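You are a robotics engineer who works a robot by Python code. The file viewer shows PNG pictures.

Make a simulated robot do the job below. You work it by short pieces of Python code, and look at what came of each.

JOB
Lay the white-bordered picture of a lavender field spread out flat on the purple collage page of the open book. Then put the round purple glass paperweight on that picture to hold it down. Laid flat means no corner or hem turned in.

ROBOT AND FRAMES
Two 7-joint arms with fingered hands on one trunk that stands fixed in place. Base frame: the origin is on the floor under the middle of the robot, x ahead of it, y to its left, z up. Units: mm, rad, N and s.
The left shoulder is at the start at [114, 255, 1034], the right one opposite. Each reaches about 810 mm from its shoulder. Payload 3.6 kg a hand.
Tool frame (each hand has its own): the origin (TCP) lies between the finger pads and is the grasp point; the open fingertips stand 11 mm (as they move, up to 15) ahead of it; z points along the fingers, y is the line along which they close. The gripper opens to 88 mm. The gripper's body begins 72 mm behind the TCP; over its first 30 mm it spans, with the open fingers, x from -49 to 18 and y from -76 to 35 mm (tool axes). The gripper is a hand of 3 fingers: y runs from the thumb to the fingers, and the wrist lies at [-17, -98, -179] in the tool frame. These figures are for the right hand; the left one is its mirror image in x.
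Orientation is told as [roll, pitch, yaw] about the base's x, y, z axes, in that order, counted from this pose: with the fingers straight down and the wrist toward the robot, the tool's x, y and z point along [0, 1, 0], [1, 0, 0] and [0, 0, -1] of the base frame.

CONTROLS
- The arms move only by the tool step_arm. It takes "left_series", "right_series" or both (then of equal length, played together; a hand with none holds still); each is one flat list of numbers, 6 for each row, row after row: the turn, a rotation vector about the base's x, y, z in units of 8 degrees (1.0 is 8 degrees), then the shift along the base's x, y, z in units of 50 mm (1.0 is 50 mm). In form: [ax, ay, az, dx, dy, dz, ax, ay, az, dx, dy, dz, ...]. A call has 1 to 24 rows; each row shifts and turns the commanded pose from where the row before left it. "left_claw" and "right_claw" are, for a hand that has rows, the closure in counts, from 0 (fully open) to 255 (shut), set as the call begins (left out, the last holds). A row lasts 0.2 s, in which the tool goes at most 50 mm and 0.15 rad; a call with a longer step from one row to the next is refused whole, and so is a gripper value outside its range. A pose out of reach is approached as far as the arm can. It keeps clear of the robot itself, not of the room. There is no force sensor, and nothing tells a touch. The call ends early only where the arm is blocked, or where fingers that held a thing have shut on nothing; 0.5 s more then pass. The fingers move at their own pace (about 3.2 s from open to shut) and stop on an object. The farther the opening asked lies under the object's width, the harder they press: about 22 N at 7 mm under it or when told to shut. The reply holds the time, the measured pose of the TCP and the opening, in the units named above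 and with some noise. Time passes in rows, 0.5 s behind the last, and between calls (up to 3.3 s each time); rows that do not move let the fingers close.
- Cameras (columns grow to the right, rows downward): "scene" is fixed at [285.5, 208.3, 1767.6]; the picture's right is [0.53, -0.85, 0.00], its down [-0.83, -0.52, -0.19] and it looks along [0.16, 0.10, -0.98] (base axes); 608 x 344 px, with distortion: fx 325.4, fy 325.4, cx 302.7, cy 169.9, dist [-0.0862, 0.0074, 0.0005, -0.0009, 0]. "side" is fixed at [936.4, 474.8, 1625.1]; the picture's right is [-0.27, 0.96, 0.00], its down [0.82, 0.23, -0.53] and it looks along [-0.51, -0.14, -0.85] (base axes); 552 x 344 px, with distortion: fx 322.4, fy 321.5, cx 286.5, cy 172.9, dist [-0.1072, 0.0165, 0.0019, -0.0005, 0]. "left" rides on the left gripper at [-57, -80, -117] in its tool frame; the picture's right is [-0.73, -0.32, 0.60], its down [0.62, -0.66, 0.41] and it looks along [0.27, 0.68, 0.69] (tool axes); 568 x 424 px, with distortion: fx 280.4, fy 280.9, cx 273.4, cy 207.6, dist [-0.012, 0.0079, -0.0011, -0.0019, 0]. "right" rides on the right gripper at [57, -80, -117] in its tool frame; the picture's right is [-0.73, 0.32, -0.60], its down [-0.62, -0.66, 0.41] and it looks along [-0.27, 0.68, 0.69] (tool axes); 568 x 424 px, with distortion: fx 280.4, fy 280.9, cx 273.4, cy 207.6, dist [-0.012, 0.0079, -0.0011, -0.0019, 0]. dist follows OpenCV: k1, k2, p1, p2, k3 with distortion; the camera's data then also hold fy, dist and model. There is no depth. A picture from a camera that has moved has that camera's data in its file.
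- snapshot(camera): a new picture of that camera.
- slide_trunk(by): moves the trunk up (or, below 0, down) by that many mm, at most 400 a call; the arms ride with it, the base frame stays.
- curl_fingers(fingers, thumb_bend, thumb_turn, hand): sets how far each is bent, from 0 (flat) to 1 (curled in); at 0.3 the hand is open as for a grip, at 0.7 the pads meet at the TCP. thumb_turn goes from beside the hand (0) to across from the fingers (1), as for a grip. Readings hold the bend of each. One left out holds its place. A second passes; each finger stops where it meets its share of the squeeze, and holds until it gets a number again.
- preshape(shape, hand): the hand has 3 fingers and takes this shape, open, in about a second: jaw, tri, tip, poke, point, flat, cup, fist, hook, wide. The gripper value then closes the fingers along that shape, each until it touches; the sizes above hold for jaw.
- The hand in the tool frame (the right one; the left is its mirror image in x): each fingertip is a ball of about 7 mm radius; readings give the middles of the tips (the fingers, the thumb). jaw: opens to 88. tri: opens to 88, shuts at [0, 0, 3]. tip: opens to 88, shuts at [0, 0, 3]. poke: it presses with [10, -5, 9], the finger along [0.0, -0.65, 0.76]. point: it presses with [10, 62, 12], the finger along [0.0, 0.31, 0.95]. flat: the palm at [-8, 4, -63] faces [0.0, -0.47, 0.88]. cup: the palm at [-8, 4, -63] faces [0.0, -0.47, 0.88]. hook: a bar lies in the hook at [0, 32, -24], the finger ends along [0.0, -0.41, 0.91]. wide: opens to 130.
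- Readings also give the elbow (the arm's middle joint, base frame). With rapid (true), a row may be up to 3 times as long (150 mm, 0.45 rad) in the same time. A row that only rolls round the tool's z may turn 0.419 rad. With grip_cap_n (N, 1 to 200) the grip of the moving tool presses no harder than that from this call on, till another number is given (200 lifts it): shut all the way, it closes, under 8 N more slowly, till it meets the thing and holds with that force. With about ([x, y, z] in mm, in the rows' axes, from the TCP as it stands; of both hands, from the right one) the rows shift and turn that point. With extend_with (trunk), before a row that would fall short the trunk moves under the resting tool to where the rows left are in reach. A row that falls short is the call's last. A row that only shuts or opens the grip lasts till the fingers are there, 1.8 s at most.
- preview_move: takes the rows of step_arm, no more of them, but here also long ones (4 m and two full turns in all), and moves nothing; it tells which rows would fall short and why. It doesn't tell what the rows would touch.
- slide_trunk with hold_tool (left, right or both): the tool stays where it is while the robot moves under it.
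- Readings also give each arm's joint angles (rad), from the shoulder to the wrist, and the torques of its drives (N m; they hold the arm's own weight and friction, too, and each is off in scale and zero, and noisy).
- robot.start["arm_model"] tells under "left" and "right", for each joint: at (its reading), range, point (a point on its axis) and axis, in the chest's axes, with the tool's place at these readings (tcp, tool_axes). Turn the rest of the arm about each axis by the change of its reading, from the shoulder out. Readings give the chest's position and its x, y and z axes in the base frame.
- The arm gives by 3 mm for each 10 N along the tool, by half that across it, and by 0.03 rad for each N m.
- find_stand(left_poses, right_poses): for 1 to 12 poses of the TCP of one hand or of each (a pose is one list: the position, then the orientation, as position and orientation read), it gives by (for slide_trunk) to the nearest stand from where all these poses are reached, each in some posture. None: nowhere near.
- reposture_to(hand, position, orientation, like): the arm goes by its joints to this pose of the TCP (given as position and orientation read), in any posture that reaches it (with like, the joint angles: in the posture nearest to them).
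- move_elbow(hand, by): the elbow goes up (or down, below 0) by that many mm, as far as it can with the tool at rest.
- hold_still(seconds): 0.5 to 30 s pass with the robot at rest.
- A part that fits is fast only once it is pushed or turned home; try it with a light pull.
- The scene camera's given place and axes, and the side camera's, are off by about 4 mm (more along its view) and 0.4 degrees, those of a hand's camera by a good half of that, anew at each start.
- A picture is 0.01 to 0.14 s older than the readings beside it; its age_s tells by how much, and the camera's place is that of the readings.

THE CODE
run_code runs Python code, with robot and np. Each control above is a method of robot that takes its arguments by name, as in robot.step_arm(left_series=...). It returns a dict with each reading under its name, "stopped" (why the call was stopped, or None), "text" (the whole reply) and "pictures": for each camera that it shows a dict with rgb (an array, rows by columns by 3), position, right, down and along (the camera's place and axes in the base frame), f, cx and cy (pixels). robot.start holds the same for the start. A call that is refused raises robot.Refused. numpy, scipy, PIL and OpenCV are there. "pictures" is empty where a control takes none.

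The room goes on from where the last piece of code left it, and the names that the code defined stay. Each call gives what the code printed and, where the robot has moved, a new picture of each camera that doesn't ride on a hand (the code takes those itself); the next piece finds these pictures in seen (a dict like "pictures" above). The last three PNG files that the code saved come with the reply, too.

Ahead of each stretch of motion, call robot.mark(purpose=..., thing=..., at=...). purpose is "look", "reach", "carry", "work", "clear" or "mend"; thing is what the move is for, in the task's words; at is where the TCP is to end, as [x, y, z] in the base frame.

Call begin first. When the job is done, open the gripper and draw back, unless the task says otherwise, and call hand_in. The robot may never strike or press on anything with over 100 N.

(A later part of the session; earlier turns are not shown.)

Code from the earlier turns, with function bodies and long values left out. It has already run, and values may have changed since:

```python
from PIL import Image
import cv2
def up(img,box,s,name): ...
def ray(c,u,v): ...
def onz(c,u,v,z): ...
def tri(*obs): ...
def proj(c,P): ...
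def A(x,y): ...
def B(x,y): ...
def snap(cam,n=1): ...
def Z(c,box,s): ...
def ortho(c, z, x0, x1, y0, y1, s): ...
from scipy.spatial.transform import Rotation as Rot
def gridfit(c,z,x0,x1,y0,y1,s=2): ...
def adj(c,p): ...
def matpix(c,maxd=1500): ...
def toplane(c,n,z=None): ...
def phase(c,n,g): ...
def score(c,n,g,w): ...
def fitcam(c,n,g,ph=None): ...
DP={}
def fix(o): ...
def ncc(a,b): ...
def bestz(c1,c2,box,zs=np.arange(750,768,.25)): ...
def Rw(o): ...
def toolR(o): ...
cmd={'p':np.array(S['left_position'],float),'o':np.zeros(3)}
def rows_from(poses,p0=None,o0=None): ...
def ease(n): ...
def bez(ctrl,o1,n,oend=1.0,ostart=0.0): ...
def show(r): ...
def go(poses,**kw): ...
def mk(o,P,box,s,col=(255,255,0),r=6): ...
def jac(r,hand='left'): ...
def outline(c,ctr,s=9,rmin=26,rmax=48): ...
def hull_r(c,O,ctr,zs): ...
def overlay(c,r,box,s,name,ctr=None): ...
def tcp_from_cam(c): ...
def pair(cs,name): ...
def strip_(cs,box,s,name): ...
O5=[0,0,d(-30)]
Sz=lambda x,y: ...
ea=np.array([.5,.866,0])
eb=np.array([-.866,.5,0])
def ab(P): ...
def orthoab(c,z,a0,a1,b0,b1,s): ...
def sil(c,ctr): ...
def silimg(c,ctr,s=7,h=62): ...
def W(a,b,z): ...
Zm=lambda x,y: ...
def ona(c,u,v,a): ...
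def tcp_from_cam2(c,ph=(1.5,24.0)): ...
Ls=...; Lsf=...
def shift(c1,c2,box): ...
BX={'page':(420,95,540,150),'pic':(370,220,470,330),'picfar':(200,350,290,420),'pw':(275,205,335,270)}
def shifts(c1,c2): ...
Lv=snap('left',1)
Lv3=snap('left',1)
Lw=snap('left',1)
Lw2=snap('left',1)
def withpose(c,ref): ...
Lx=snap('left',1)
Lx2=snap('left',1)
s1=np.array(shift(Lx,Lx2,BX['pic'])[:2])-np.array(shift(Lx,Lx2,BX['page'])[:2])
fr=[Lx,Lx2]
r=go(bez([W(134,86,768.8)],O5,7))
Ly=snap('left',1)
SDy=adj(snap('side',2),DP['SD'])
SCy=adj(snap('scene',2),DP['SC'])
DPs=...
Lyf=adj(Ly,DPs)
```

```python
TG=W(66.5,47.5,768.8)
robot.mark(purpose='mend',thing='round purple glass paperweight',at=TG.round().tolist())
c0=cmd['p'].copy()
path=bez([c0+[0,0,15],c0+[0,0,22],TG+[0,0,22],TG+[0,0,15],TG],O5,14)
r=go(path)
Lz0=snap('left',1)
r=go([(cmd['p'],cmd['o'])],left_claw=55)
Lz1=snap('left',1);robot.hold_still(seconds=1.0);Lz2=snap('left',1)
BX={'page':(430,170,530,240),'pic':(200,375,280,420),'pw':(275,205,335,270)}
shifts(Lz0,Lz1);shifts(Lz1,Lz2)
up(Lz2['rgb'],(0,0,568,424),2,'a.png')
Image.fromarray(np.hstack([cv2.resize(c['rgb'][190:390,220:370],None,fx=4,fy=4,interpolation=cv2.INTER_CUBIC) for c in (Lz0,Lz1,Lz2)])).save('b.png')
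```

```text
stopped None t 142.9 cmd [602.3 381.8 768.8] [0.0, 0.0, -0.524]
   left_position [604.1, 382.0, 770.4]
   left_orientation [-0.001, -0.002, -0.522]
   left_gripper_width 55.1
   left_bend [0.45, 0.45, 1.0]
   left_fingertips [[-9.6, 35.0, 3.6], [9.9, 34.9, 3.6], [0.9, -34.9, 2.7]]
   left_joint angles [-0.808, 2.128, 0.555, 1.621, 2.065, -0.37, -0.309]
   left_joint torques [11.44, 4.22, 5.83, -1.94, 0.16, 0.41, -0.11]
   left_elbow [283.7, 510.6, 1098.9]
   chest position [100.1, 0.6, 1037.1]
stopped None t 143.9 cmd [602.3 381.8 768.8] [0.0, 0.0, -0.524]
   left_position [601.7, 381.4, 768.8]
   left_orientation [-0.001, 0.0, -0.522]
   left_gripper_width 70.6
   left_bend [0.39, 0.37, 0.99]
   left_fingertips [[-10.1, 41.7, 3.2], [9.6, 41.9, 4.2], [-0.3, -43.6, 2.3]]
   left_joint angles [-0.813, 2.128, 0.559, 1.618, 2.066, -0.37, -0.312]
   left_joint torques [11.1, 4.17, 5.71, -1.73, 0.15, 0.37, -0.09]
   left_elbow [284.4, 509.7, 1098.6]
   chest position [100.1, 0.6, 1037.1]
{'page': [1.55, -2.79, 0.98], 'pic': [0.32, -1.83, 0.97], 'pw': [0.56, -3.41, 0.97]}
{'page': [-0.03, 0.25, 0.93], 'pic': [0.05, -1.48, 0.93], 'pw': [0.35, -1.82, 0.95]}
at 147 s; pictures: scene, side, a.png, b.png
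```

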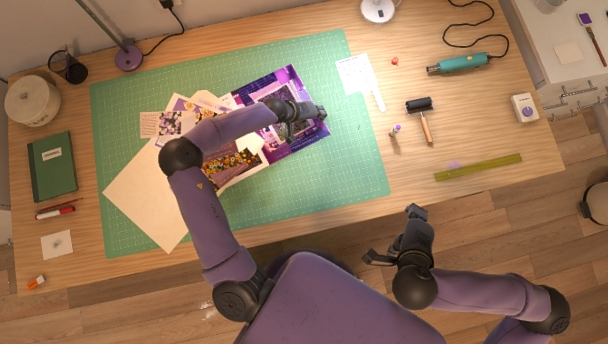

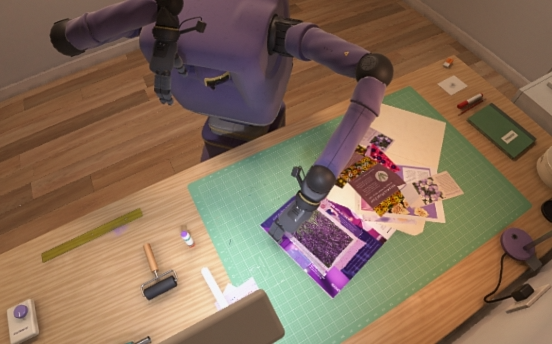

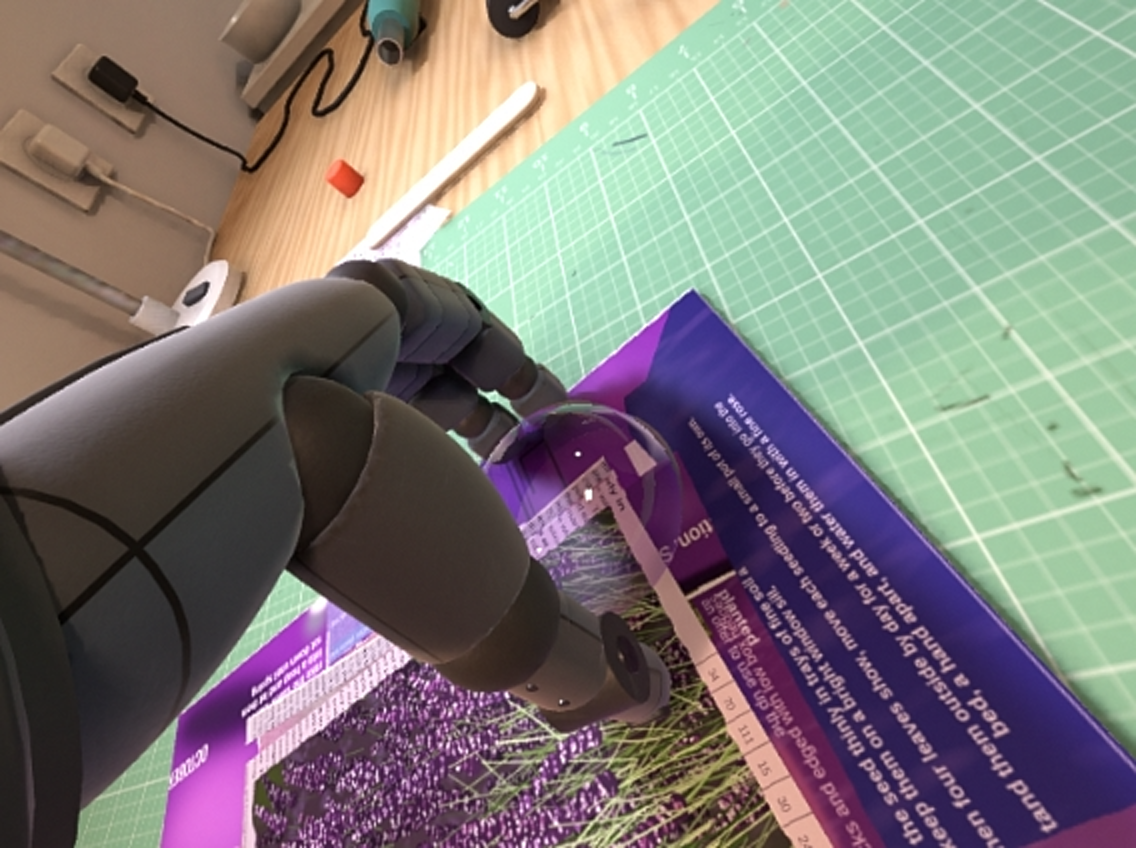

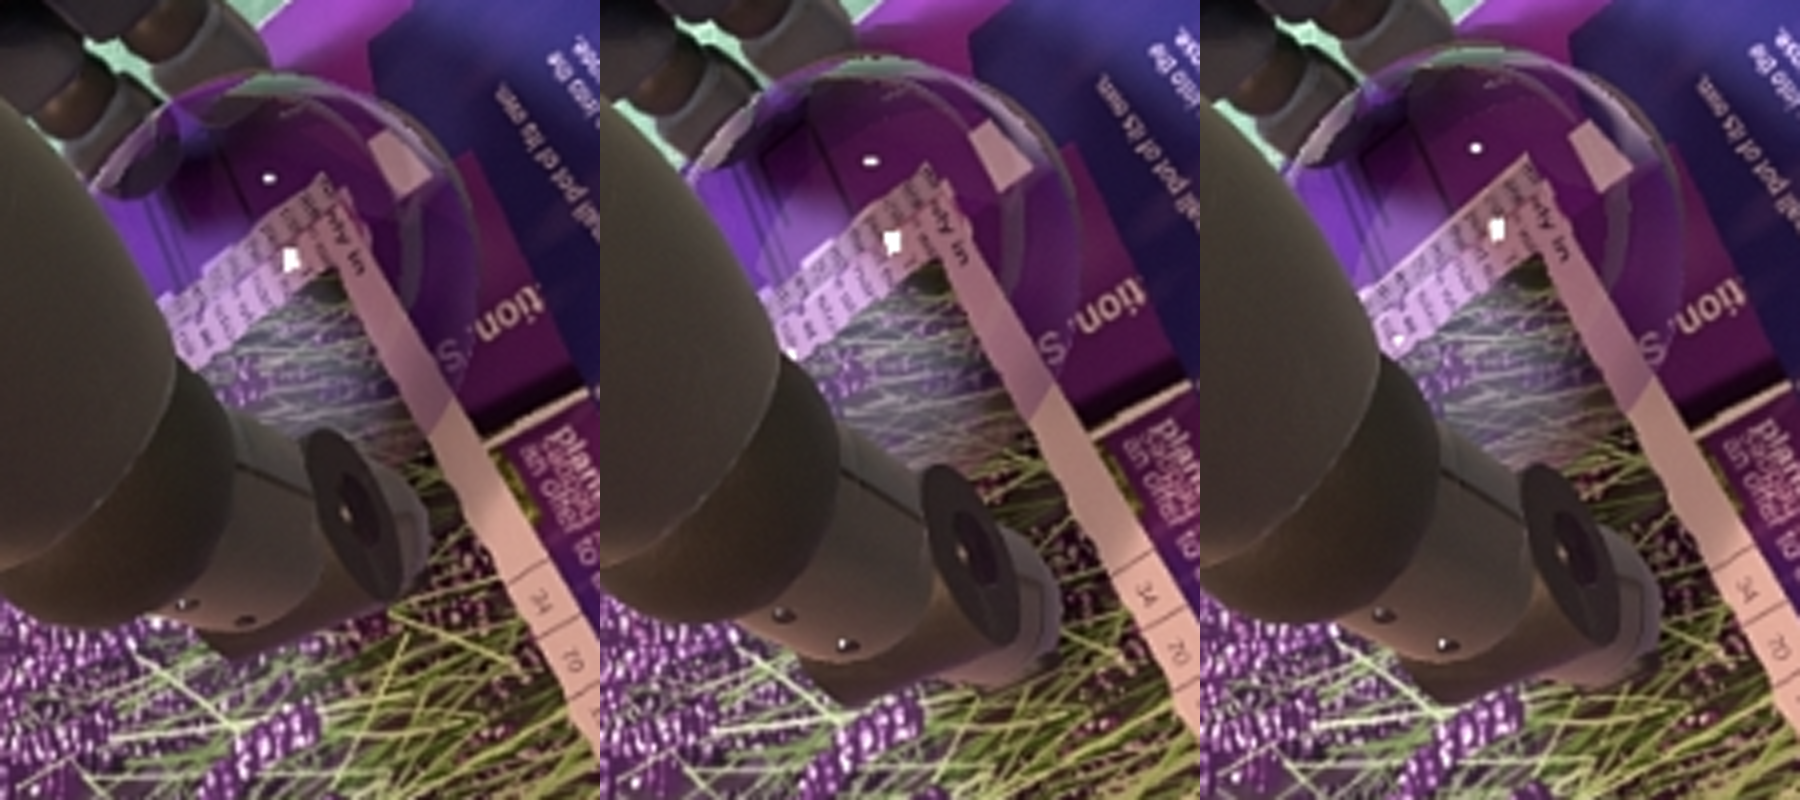

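```python
def hl(c,u,v,w=6):
    g=c['rgb'][v-w:v+w+1,u-w:u+w+1].min(2).astype(float);m=np.clip(g-215,0,None)
    if m.sum()==0: return None
    yy,xx=np.mgrid[-w:w+1,-w:w+1];return np.round([u+(m*xx).sum()/m.sum(),v+(m*yy).sum()/m.sum()],2).tolist()
fr=[snap('left',1) for i in range(3)]
for c in [Lz0,Lz1,Lz2]+fr: print(hl(c,289,228,8),hl(c,294,248,8))
for c in fr: shifts(Lz2,c)
Image.fromarray(np.hstack([cv2.resize(c['rgb'][185:385,220:370],None,fx=4,fy=4,interpolation=cv2.INTER_CUBIC) for c in fr])).save('b.png')
up(fr[-1]['rgb'],(0,0,568,424),2,'a.png')
```

```text
[286.69, 234.0] [292.12, 254.5]
[287.44, 230.0] [292.72, 249.81]
[288.49, 226.72] [293.95, 246.67]
[288.83, 226.0] [294.01, 246.25]
[288.33, 226.33] [294.5, 246.22]
[288.55, 226.27] [294.57, 246.13]
{'page': [-0.02, 0.01, 1.0], 'pic': [0.11, -0.1, 0.99], 'pw': [0.13, -0.17, 0.87]}
{'page': [0.01, -0.05, 0.98], 'pic': [1.83, -3.97, 0.3], 'pw': [0.21, -0.27, 0.88]}
{'page': [0.02, 0.01, 1.0], 'pic': [-0.18, -0.0, 1.0], 'pw': [0.22, -0.27, 0.99]}
at 152 s; pictures: b.png, a.png
```

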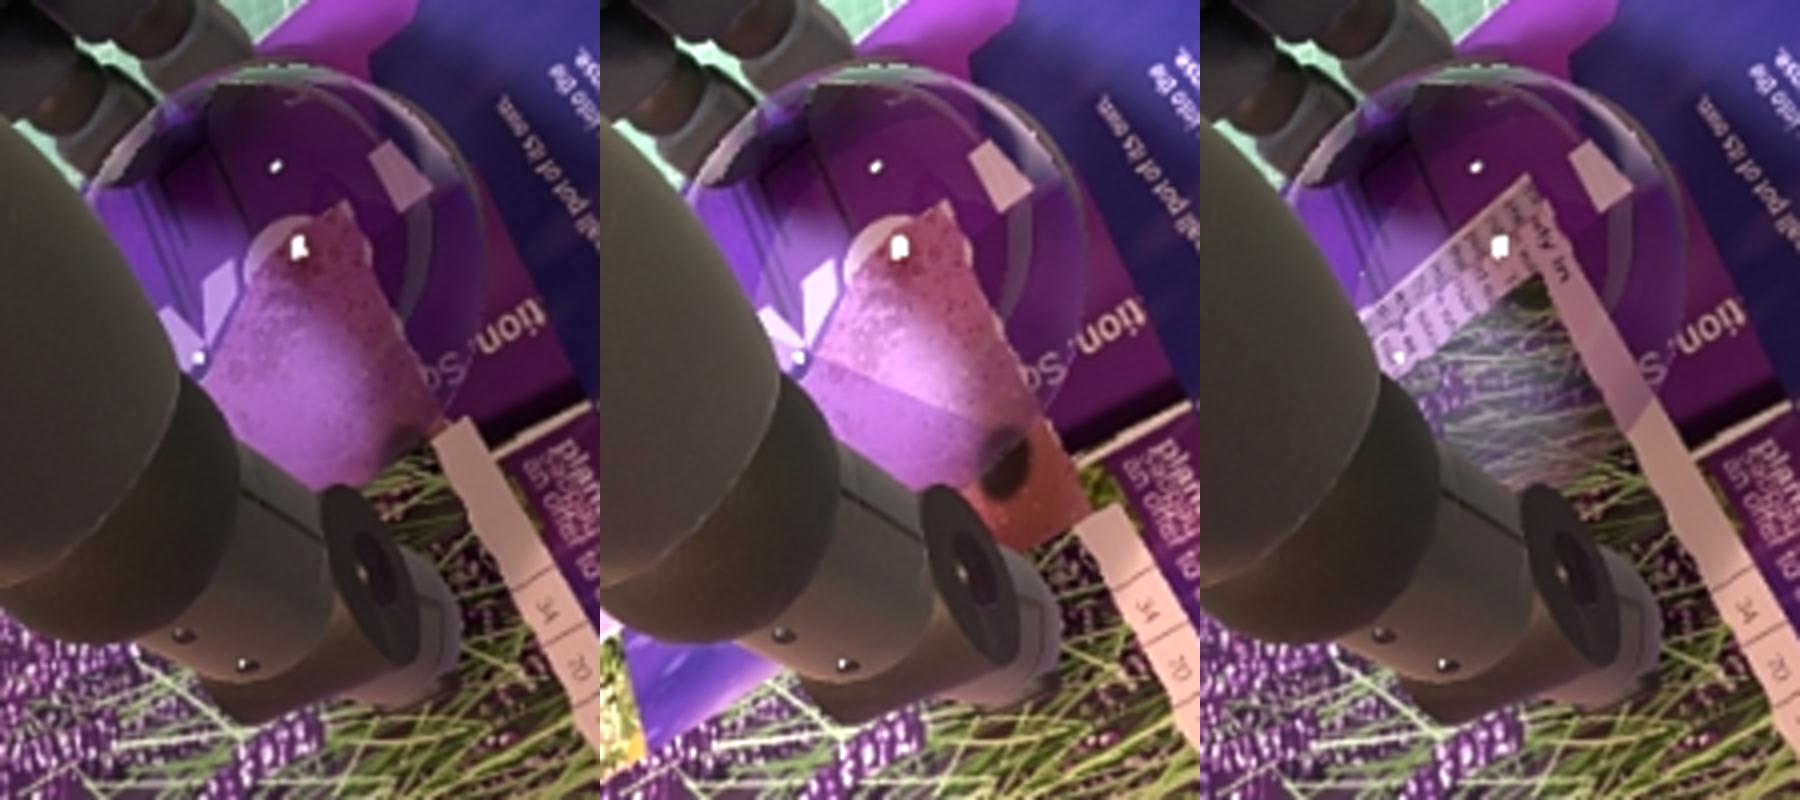

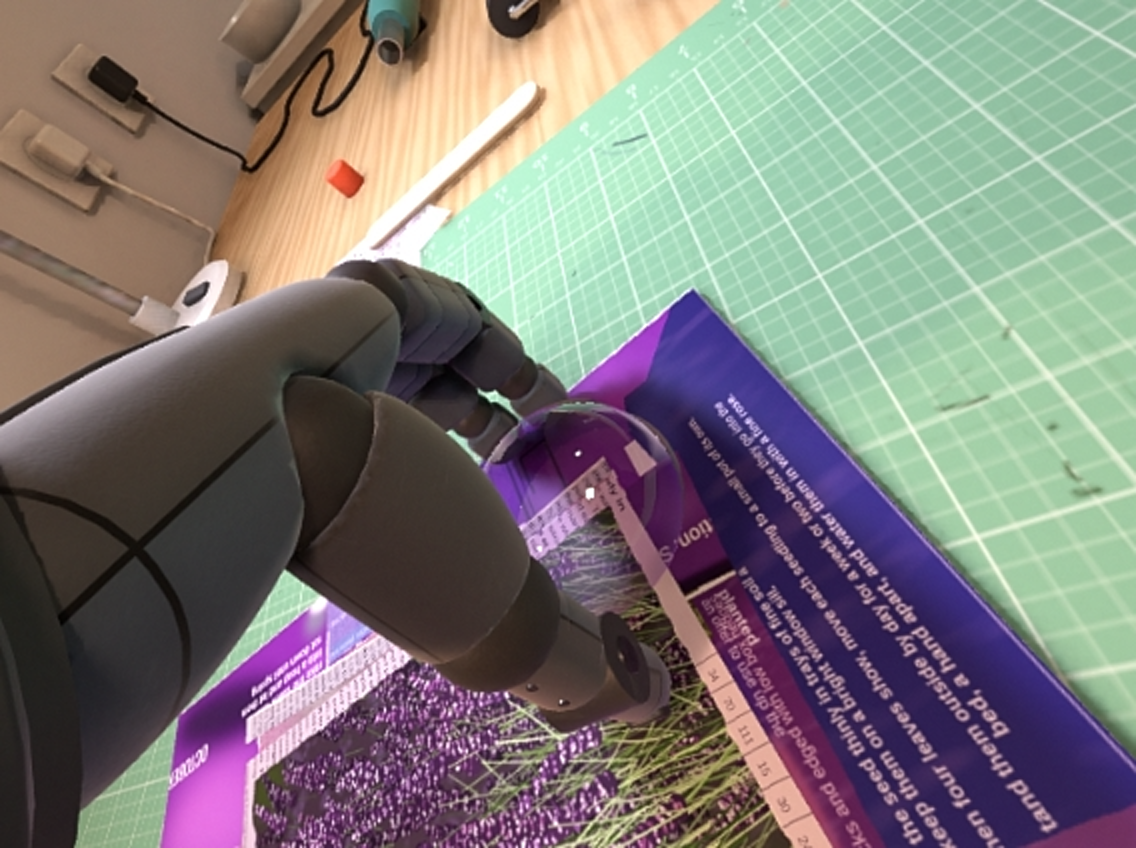

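```python
c=snap('left',1);h=hl(c,294,246,7);print(h);shifts(Lz2,c)
off=onz(c,*h,787)-onz(c,292.12,254.5,787);print('offset a,b',off@ea,off@eb)
cf,p=tcp_from_cam2(Lz2);print(ab(p))
o=orthoab(withpose(fr[2],cf),757,20,240,0,130,4.5)
a_,b_=ab(p+off)[:2];mk(o,(a_,b_-1),(20,240,0,130),4.5,(255,255,0),int(29*4.5));mk(o,(a_,b_-1),(20,240,0,130),4.5)
Image.fromarray(o).save('a.png')
print(robot.preview_move(left_series=rows_from([(W(66,47,785),O5),(W(195,137,785),O5),(W(195,137,768.8),O5)]))['text'])
```

```text
[294.89, 245.89]
{'page': [0.03, -0.02, 1.0], 'pic': [0.24, -0.03, 0.99], 'pw': [0.38, -0.42, 0.88]}
offset a,b -2.9182339059549887 -2.6982447857270278
[ 67.5  47.2 768.5]
every row is in reach
left fingertips at the last pose, as now bent (base frame): [[621.0, 507.0, 765.0], [631.0, 525.0, 765.0], [552.0, 558.0, 766.0]]
at 158 s; pictures: scene, side, a.png
```

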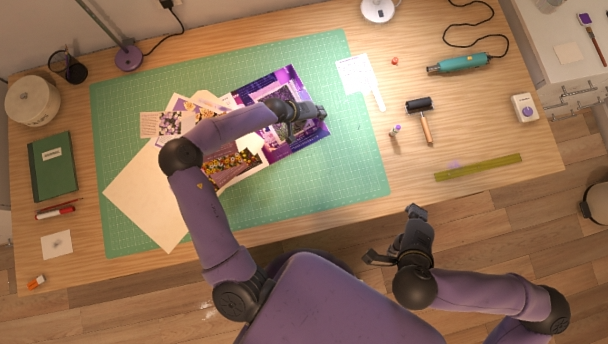

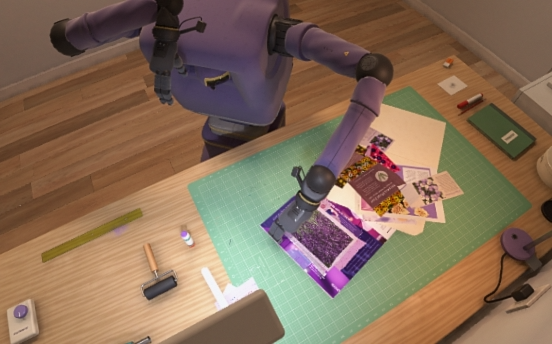

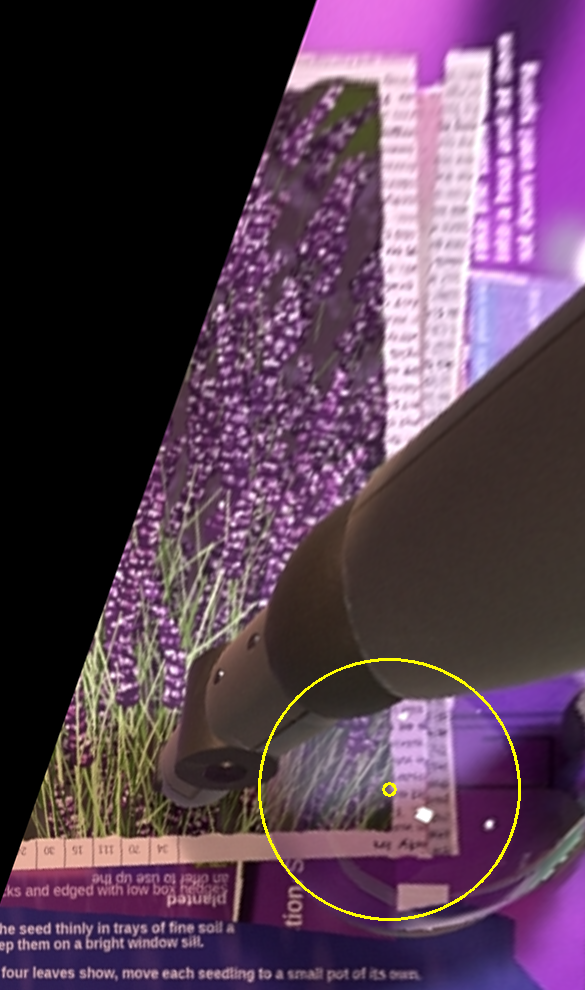

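```python
TG=W(194.5,137,768.8)
robot.mark(purpose='mend',thing='round purple glass paperweight',at=TG.round().tolist())
G=W(63.3,44.8,769.2)
r=go([(G,O5)]*6,left_claw=108,grip_cap_n=7)
r=go(bez([G+[0,0,12]],O5,3))
La1=snap('left',1)
if 53<r['left_gripper_width']<57.5:
    path=bez([G+[0,0,24],TG+[0,0,24],TG+[0,0,16],TG],O5,16)
    r=go(path)
    M0=snap('left',1);M0f=adj(M0,DPs)
    up(M0['rgb'],(0,0,568,424),2,'a.png')
    Image.fromarray(orthoab(M0f,757,20,240,0,200,4.5)).save('b.png')
else: up(La1['rgb'],(0,0,568,424),2,'a.png')
```

```text
stopped None t 160.0 cmd [603.1 377.7 769.2] [0.0, 0.0, -0.524]
   left_position [603.1, 376.9, 769.4]
   left_orientation [-0.001, -0.002, -0.522]
   left_gripper_width 56.0
   left_bend [0.45, 0.44, 0.99]
   left_fingertips [[-9.7, 34.5, 4.7], [10.5, 34.8, 4.3], [-0.5, -34.8, 2.8]]
   left_joint angles [-0.806, 2.14, 0.548, 1.625, 2.059, -0.36, -0.291]
   left_joint torques [11.39, 4.42, 5.23, -1.66, 0.05, 0.39, -0.07]
   left_elbow [286.3, 509.2, 1099.6]
   chest position [100.1, 0.6, 1037.1]
stopped None t 161.0 cmd [603.1 377.7 781.2] [0.0, 0.0, -0.524]
   left_position [604.9, 378.3, 781.3]
   left_orientation [-0.001, 0.0, -0.522]
   left_gripper_width 56.0
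   left_bend [0.45, 0.44, 0.99]
   left_fingertips [[-9.7, 34.5, 4.7], [10.5, 34.8, 4.3], [-0.5, -34.8, 2.8]]
   left_joint angles [-0.77, 2.131, 0.545, 1.637, 2.054, -0.389, -0.281]
   left_joint torques [12.5, 4.67, 6.36, -1.82, 0.19, 0.57, -0.08]
   left_elbow [281.0, 512.8, 1106.7]
   chest position [100.2, 0.7, 1037.1]
stopped None t 164.6 cmd [588.8 537.4 768.8] [0.0, 0.0, -0.524]
   left_position [589.4, 536.8, 770.5]
   left_orientation [-0.001, -0.002, -0.522]
   left_gripper_width 56.0
   left_bend [0.45, 0.44, 0.99]
   left_fingertips [[-9.7, 34.5, 4.7], [10.5, 34.8, 4.3], [-0.5, -34.8, 2.8]]
   left_joint angles [-1.025, 1.925, 0.834, 1.196, 2.417, -0.724, -0.979]
   left_joint torques [10.54, 3.35, 5.85, -1.32, 0.38, 0.36, -0.08]
   left_elbow [242.8, 540.9, 1053.8]
   chest position [100.1, 1.0, 1037.1]
at 165 s; pictures: scene, side, a.png, b.png
```

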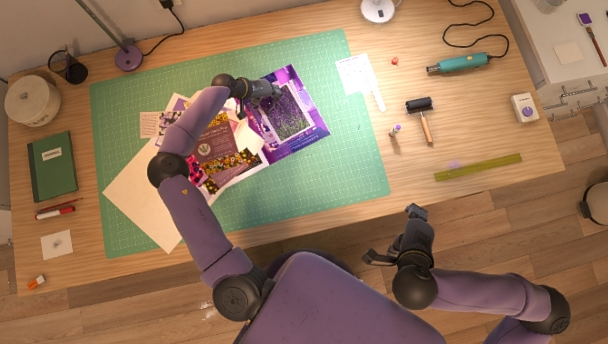

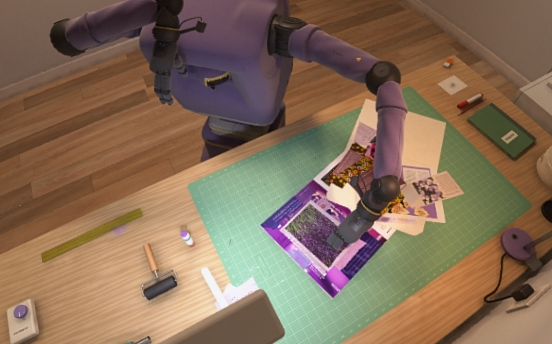

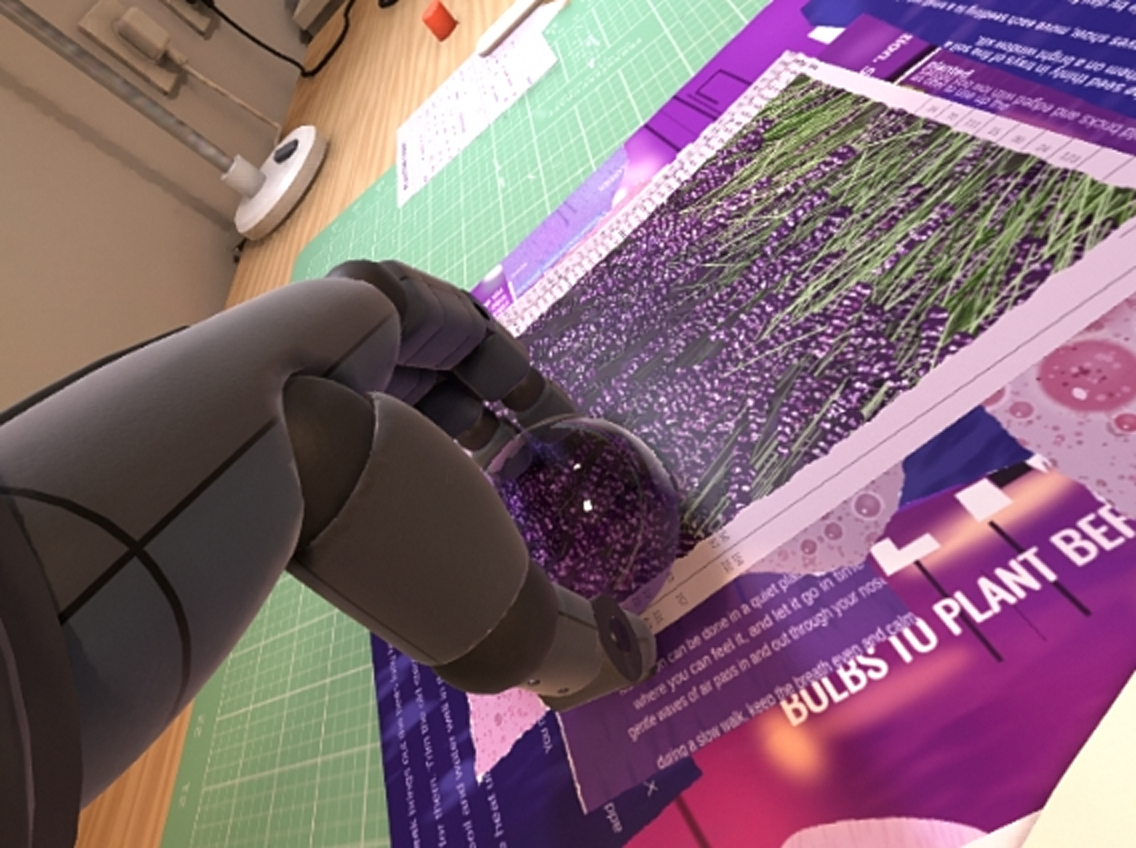

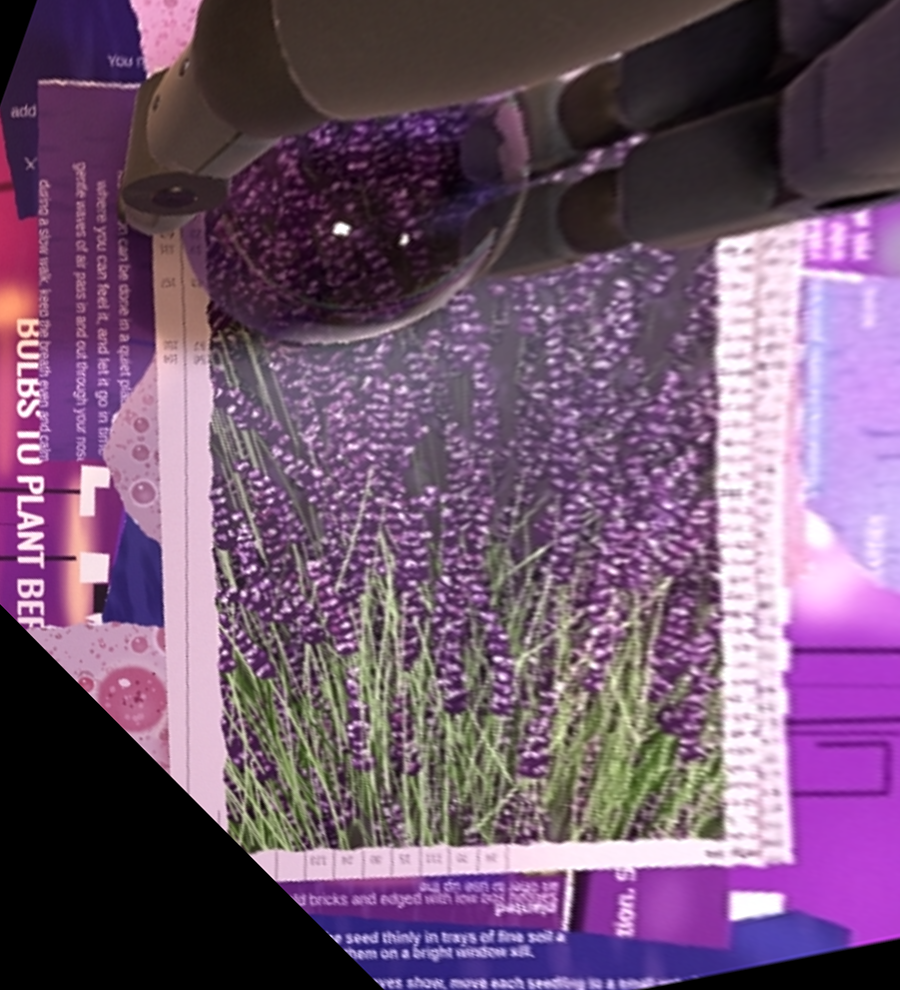

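```python
BX={'page':(420,270,540,340),'pic':(380,80,470,160),'pw':(275,215,335,280)}
def rel(c1,c2):
    o=[]
    for k in ('page','pic','pw'):
        b=BX[k];u,v=(b[0]+b[2])/2,(b[1]+b[3])/2;s=shift(c1,c2,b)
        dd=onz(c1,u+s[0],v+s[1],757)-onz(c1,u,v,757);o.append([dd@ea,dd@eb])
    o=np.array(o);print('page',np.round(o[0],2).tolist(),'pic-page',np.round(o[1]-o[0],2).tolist(),'pw-page',np.round(o[2]-o[0],2).tolist());return o[1:]-o[0]
robot.mark(purpose='clear',thing='round purple glass paperweight',at=cmd['p'].round().tolist())
r=go([(cmd['p'],cmd['o'])],left_claw=60)
M1=snap('left',1);rel(M0,M1)
M2=snap('left',1);e=rel(M1,M2)
if np.abs(e).max()>0.8:
    robot.mark(purpose='mend',thing='round purple glass paperweight',at=cmd['p'].round().tolist())
    r=go([(cmd['p'],cmd['o'])],left_claw=108)
M3=snap('left',1);rel(M2,M3)
for c in (M0,M1,M2,M3): print(hl(c,293,251,9))
up(M3['rgb'],(0,0,568,424),2,'a.png')
Image.fromarray(np.hstack([c['rgb'][:,200:] for c in (M0,M1,M2,M3)])).save('b.png')
```

```text
stopped None t 165.7 cmd [588.8 537.4 768.8] [0.0, 0.0, -0.524]
   left_position [589.0, 536.3, 770.3]
   left_orientation [-0.001, -0.002, -0.522]
   left_gripper_width 68.4
   left_bend [0.4, 0.39, 0.99]
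   left_fingertips [[-11.1, 41.3, 4.5], [10.2, 42.1, 3.8], [0.0, -40.7, 3.0]]
   left_joint angles [-1.025, 1.923, 0.834, 1.196, 2.417, -0.723, -0.979]
   left_joint torques [10.32, 4.08, 5.33, -1.49, 0.28, 0.21, -0.06]
   left_elbow [242.8, 540.9, 1053.8]
   chest position [100.0, 0.9, 1037.1]
page [0.23, -0.64] pic-page [-0.0, -1.23] pw-page [1.41, -3.78]
page [0.02, 0.09] pic-page [0.14, 0.17] pw-page [-0.19, -0.07]
page [0.0, -0.01] pic-page [-0.08, -0.37] pw-page [0.18, -0.81]
[293.17, 252.33]
[288.11, 247.53]
[288.89, 248.32]
[288.0, 247.5]
at 168 s; pictures: scene, side, a.png, b.png
```

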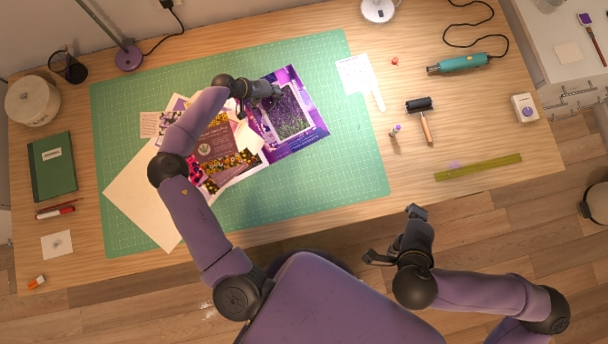

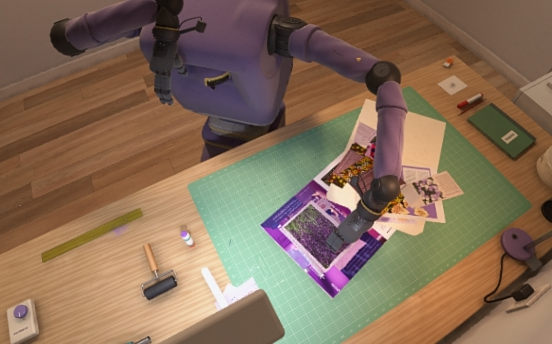

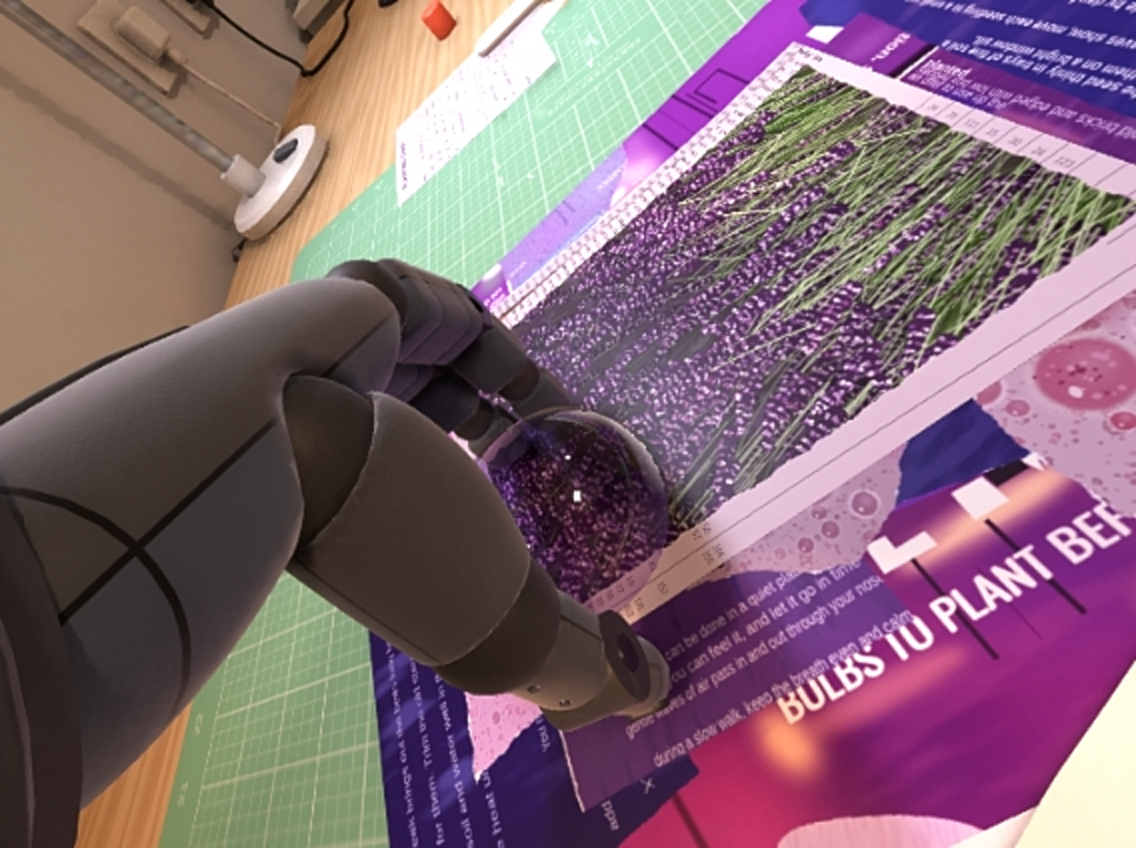

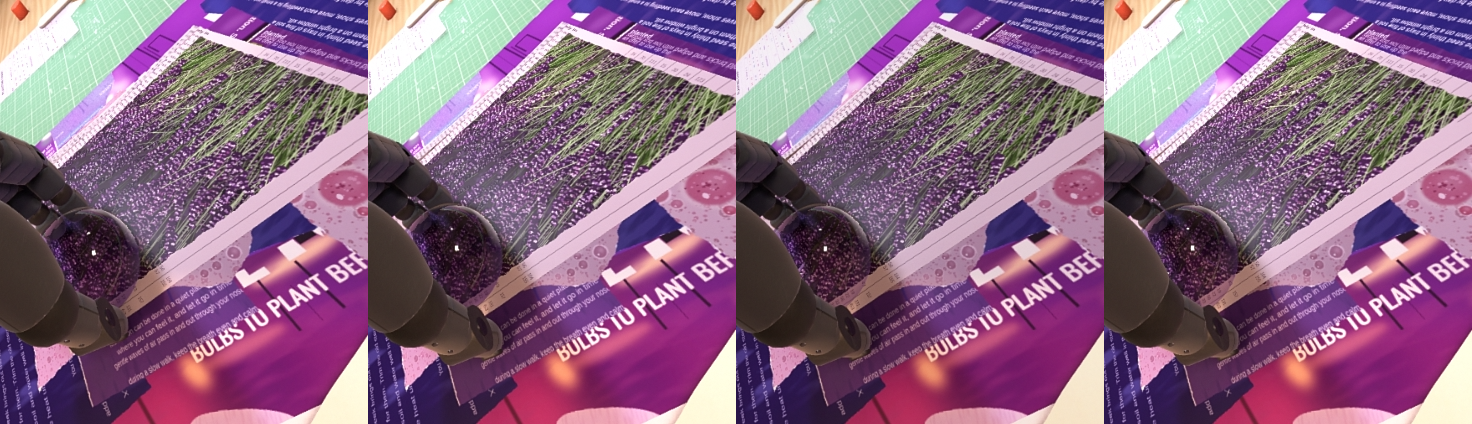

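```python
def sheetmove(c1,c2,ref,box=(65,160,50,150),pbox=(120,200,175,215),at=(195,137)):
    def ecc(box,mode):
        g=[cv2.GaussianBlur(cv2.cvtColor(orthoab(withpose(c,ref),757,*box,2),cv2.COLOR_RGB2GRAY).astype(np.float32),(0,0),1) for c in (c1,c2)]
        M=np.eye(2,3,dtype=np.float32)
        for sg in (6,3,1):
            h=[cv2.GaussianBlur(x,(0,0),sg)-cv2.GaussianBlur(x,(0,0),4*sg) for x in g]
            cc,M=cv2.findTransformECC(h[0],h[1],M,mode,(3,100,1e-6))
        x=np.array([(box[3]-at[1])*2,(box[1]-at[0])*2,1]);dd=(M@x-x[:2])/2
        return np.array([-dd[1],-dd[0],-np.degrees(np.arctan2(M[1,0],M[0,0]))]),cc
    s,cc=ecc(box,cv2.MOTION_EUCLIDEAN);p,_=ecc(pbox,cv2.MOTION_TRANSLATION)
    print('sheet da,db,deg',np.round(s-p,2).tolist(),round(cc,2));return s-p
M4=snap('left',1);print(hl(M4,289,248,9))
e=np.array([9,9,9])
try:
    for c1,c2 in ((M0,M1),(M1,M2),(M2,M3)): sheetmove(c1,c2,M0f)
    e=sheetmove(M3,M4,M0f)
except Exception as ex: print(ex)
if np.abs(e[:2]).max()>1.0:
    robot.mark(purpose='mend',thing='round purple glass paperweight',at=cmd['p'].round().tolist())
    r=go([(cmd['p'],cmd['o'])],left_claw=108)
M5=snap('left',1)
up(M5['rgb'],(0,0,568,424),2,'a.png')
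Image.fromarray(np.hstack([orthoab(withpose(c,M0f),757,20,240,0,200,3) for c in (M0,M3,M4)])).save('b.png')
```

```text
[288.69, 248.42]
sheet da,db,deg [0.74, -4.13, -1.44] 0.89
sheet da,db,deg [0.38, -0.51, -0.44] 0.96
sheet da,db,deg [0.2, -1.49, -0.55] 0.95
sheet da,db,deg [2.25, -7.85, -3.2] 0.96
stopped None t 173.6 cmd [588.8 537.4 768.8] [0.0, 0.0, -0.524]
   left_position [589.1, 536.2, 770.4]
   left_orientation [-0.001, -0.002, -0.522]
   left_gripper_width 55.4
   left_bend [0.45, 0.45, 0.99]
   left_fingertips [[-9.2, 34.9, 2.9], [9.7, 34.7, 3.2], [0.3, -34.6, 2.7]]
   left_joint angles [-1.025, 1.923, 0.834, 1.196, 2.417, -0.724, -0.979]
   left_joint torques [10.29, 3.94, 5.14, -1.5, 0.19, 0.13, -0.01]
   left_elbow [242.8, 540.9, 1053.8]
   chest position [100.0, 0.9, 1037.1]
at 174 s; pictures: scene, side, a.png, b.png
```

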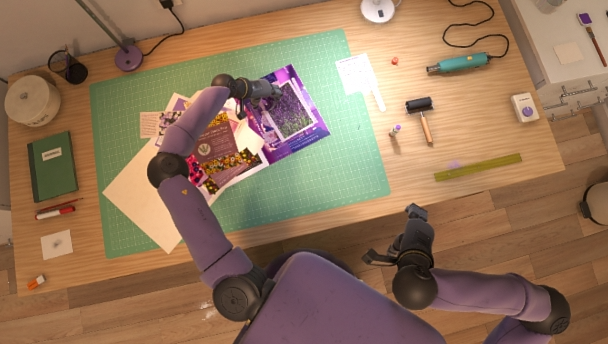

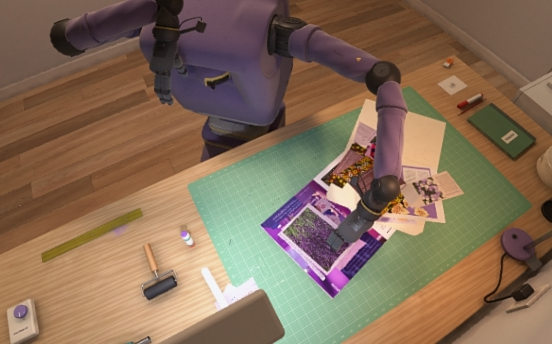

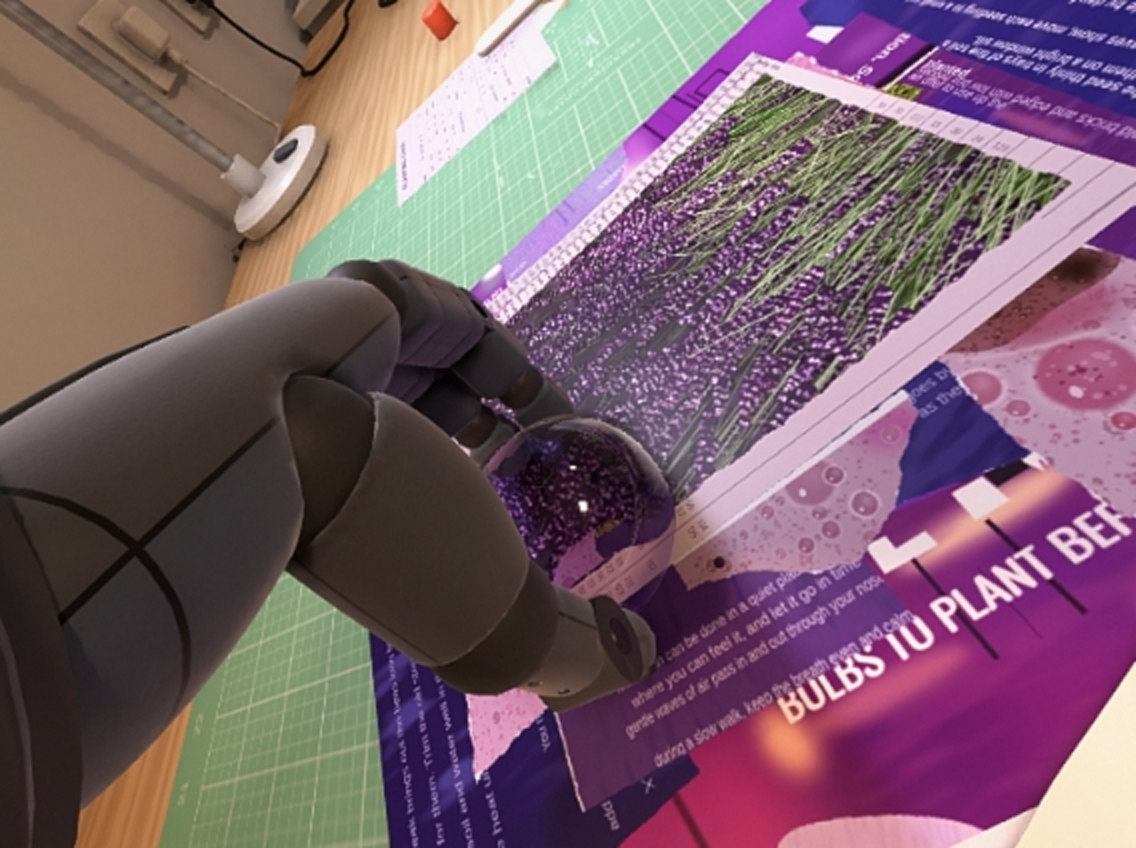

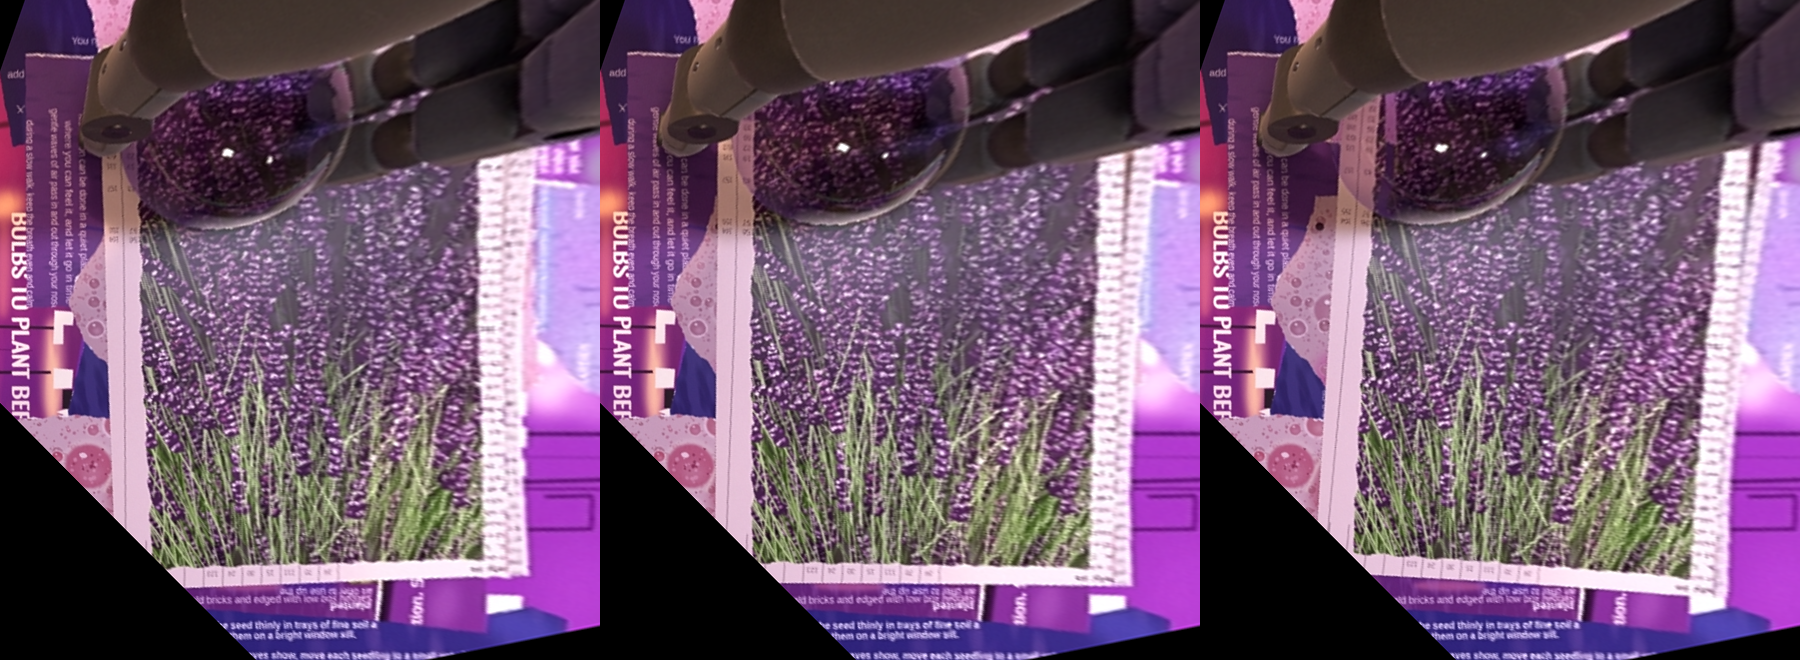

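```python
SDz=adj(snap('side',4),DP['SD']);SCz=adj(snap('scene',4),DP['SC']);M6=snap('left',2);M6f,p=tcp_from_cam2(M6);print(ab(p))
Image.fromarray(np.hstack([orthoab(c,757,-10,290,-10,240,2.4) for c in (SDz,SCz,M6f)])).save('c.png')
strip_((M0,M1,M2,M3),(235,200,345,310),4,'a.png');strip_((M4,M5,M6),(235,200,345,310),5,'b.png')
```

```text
[194.9 136.7 769.3]
at 174 s; pictures: c.png, a.png, b.png
```

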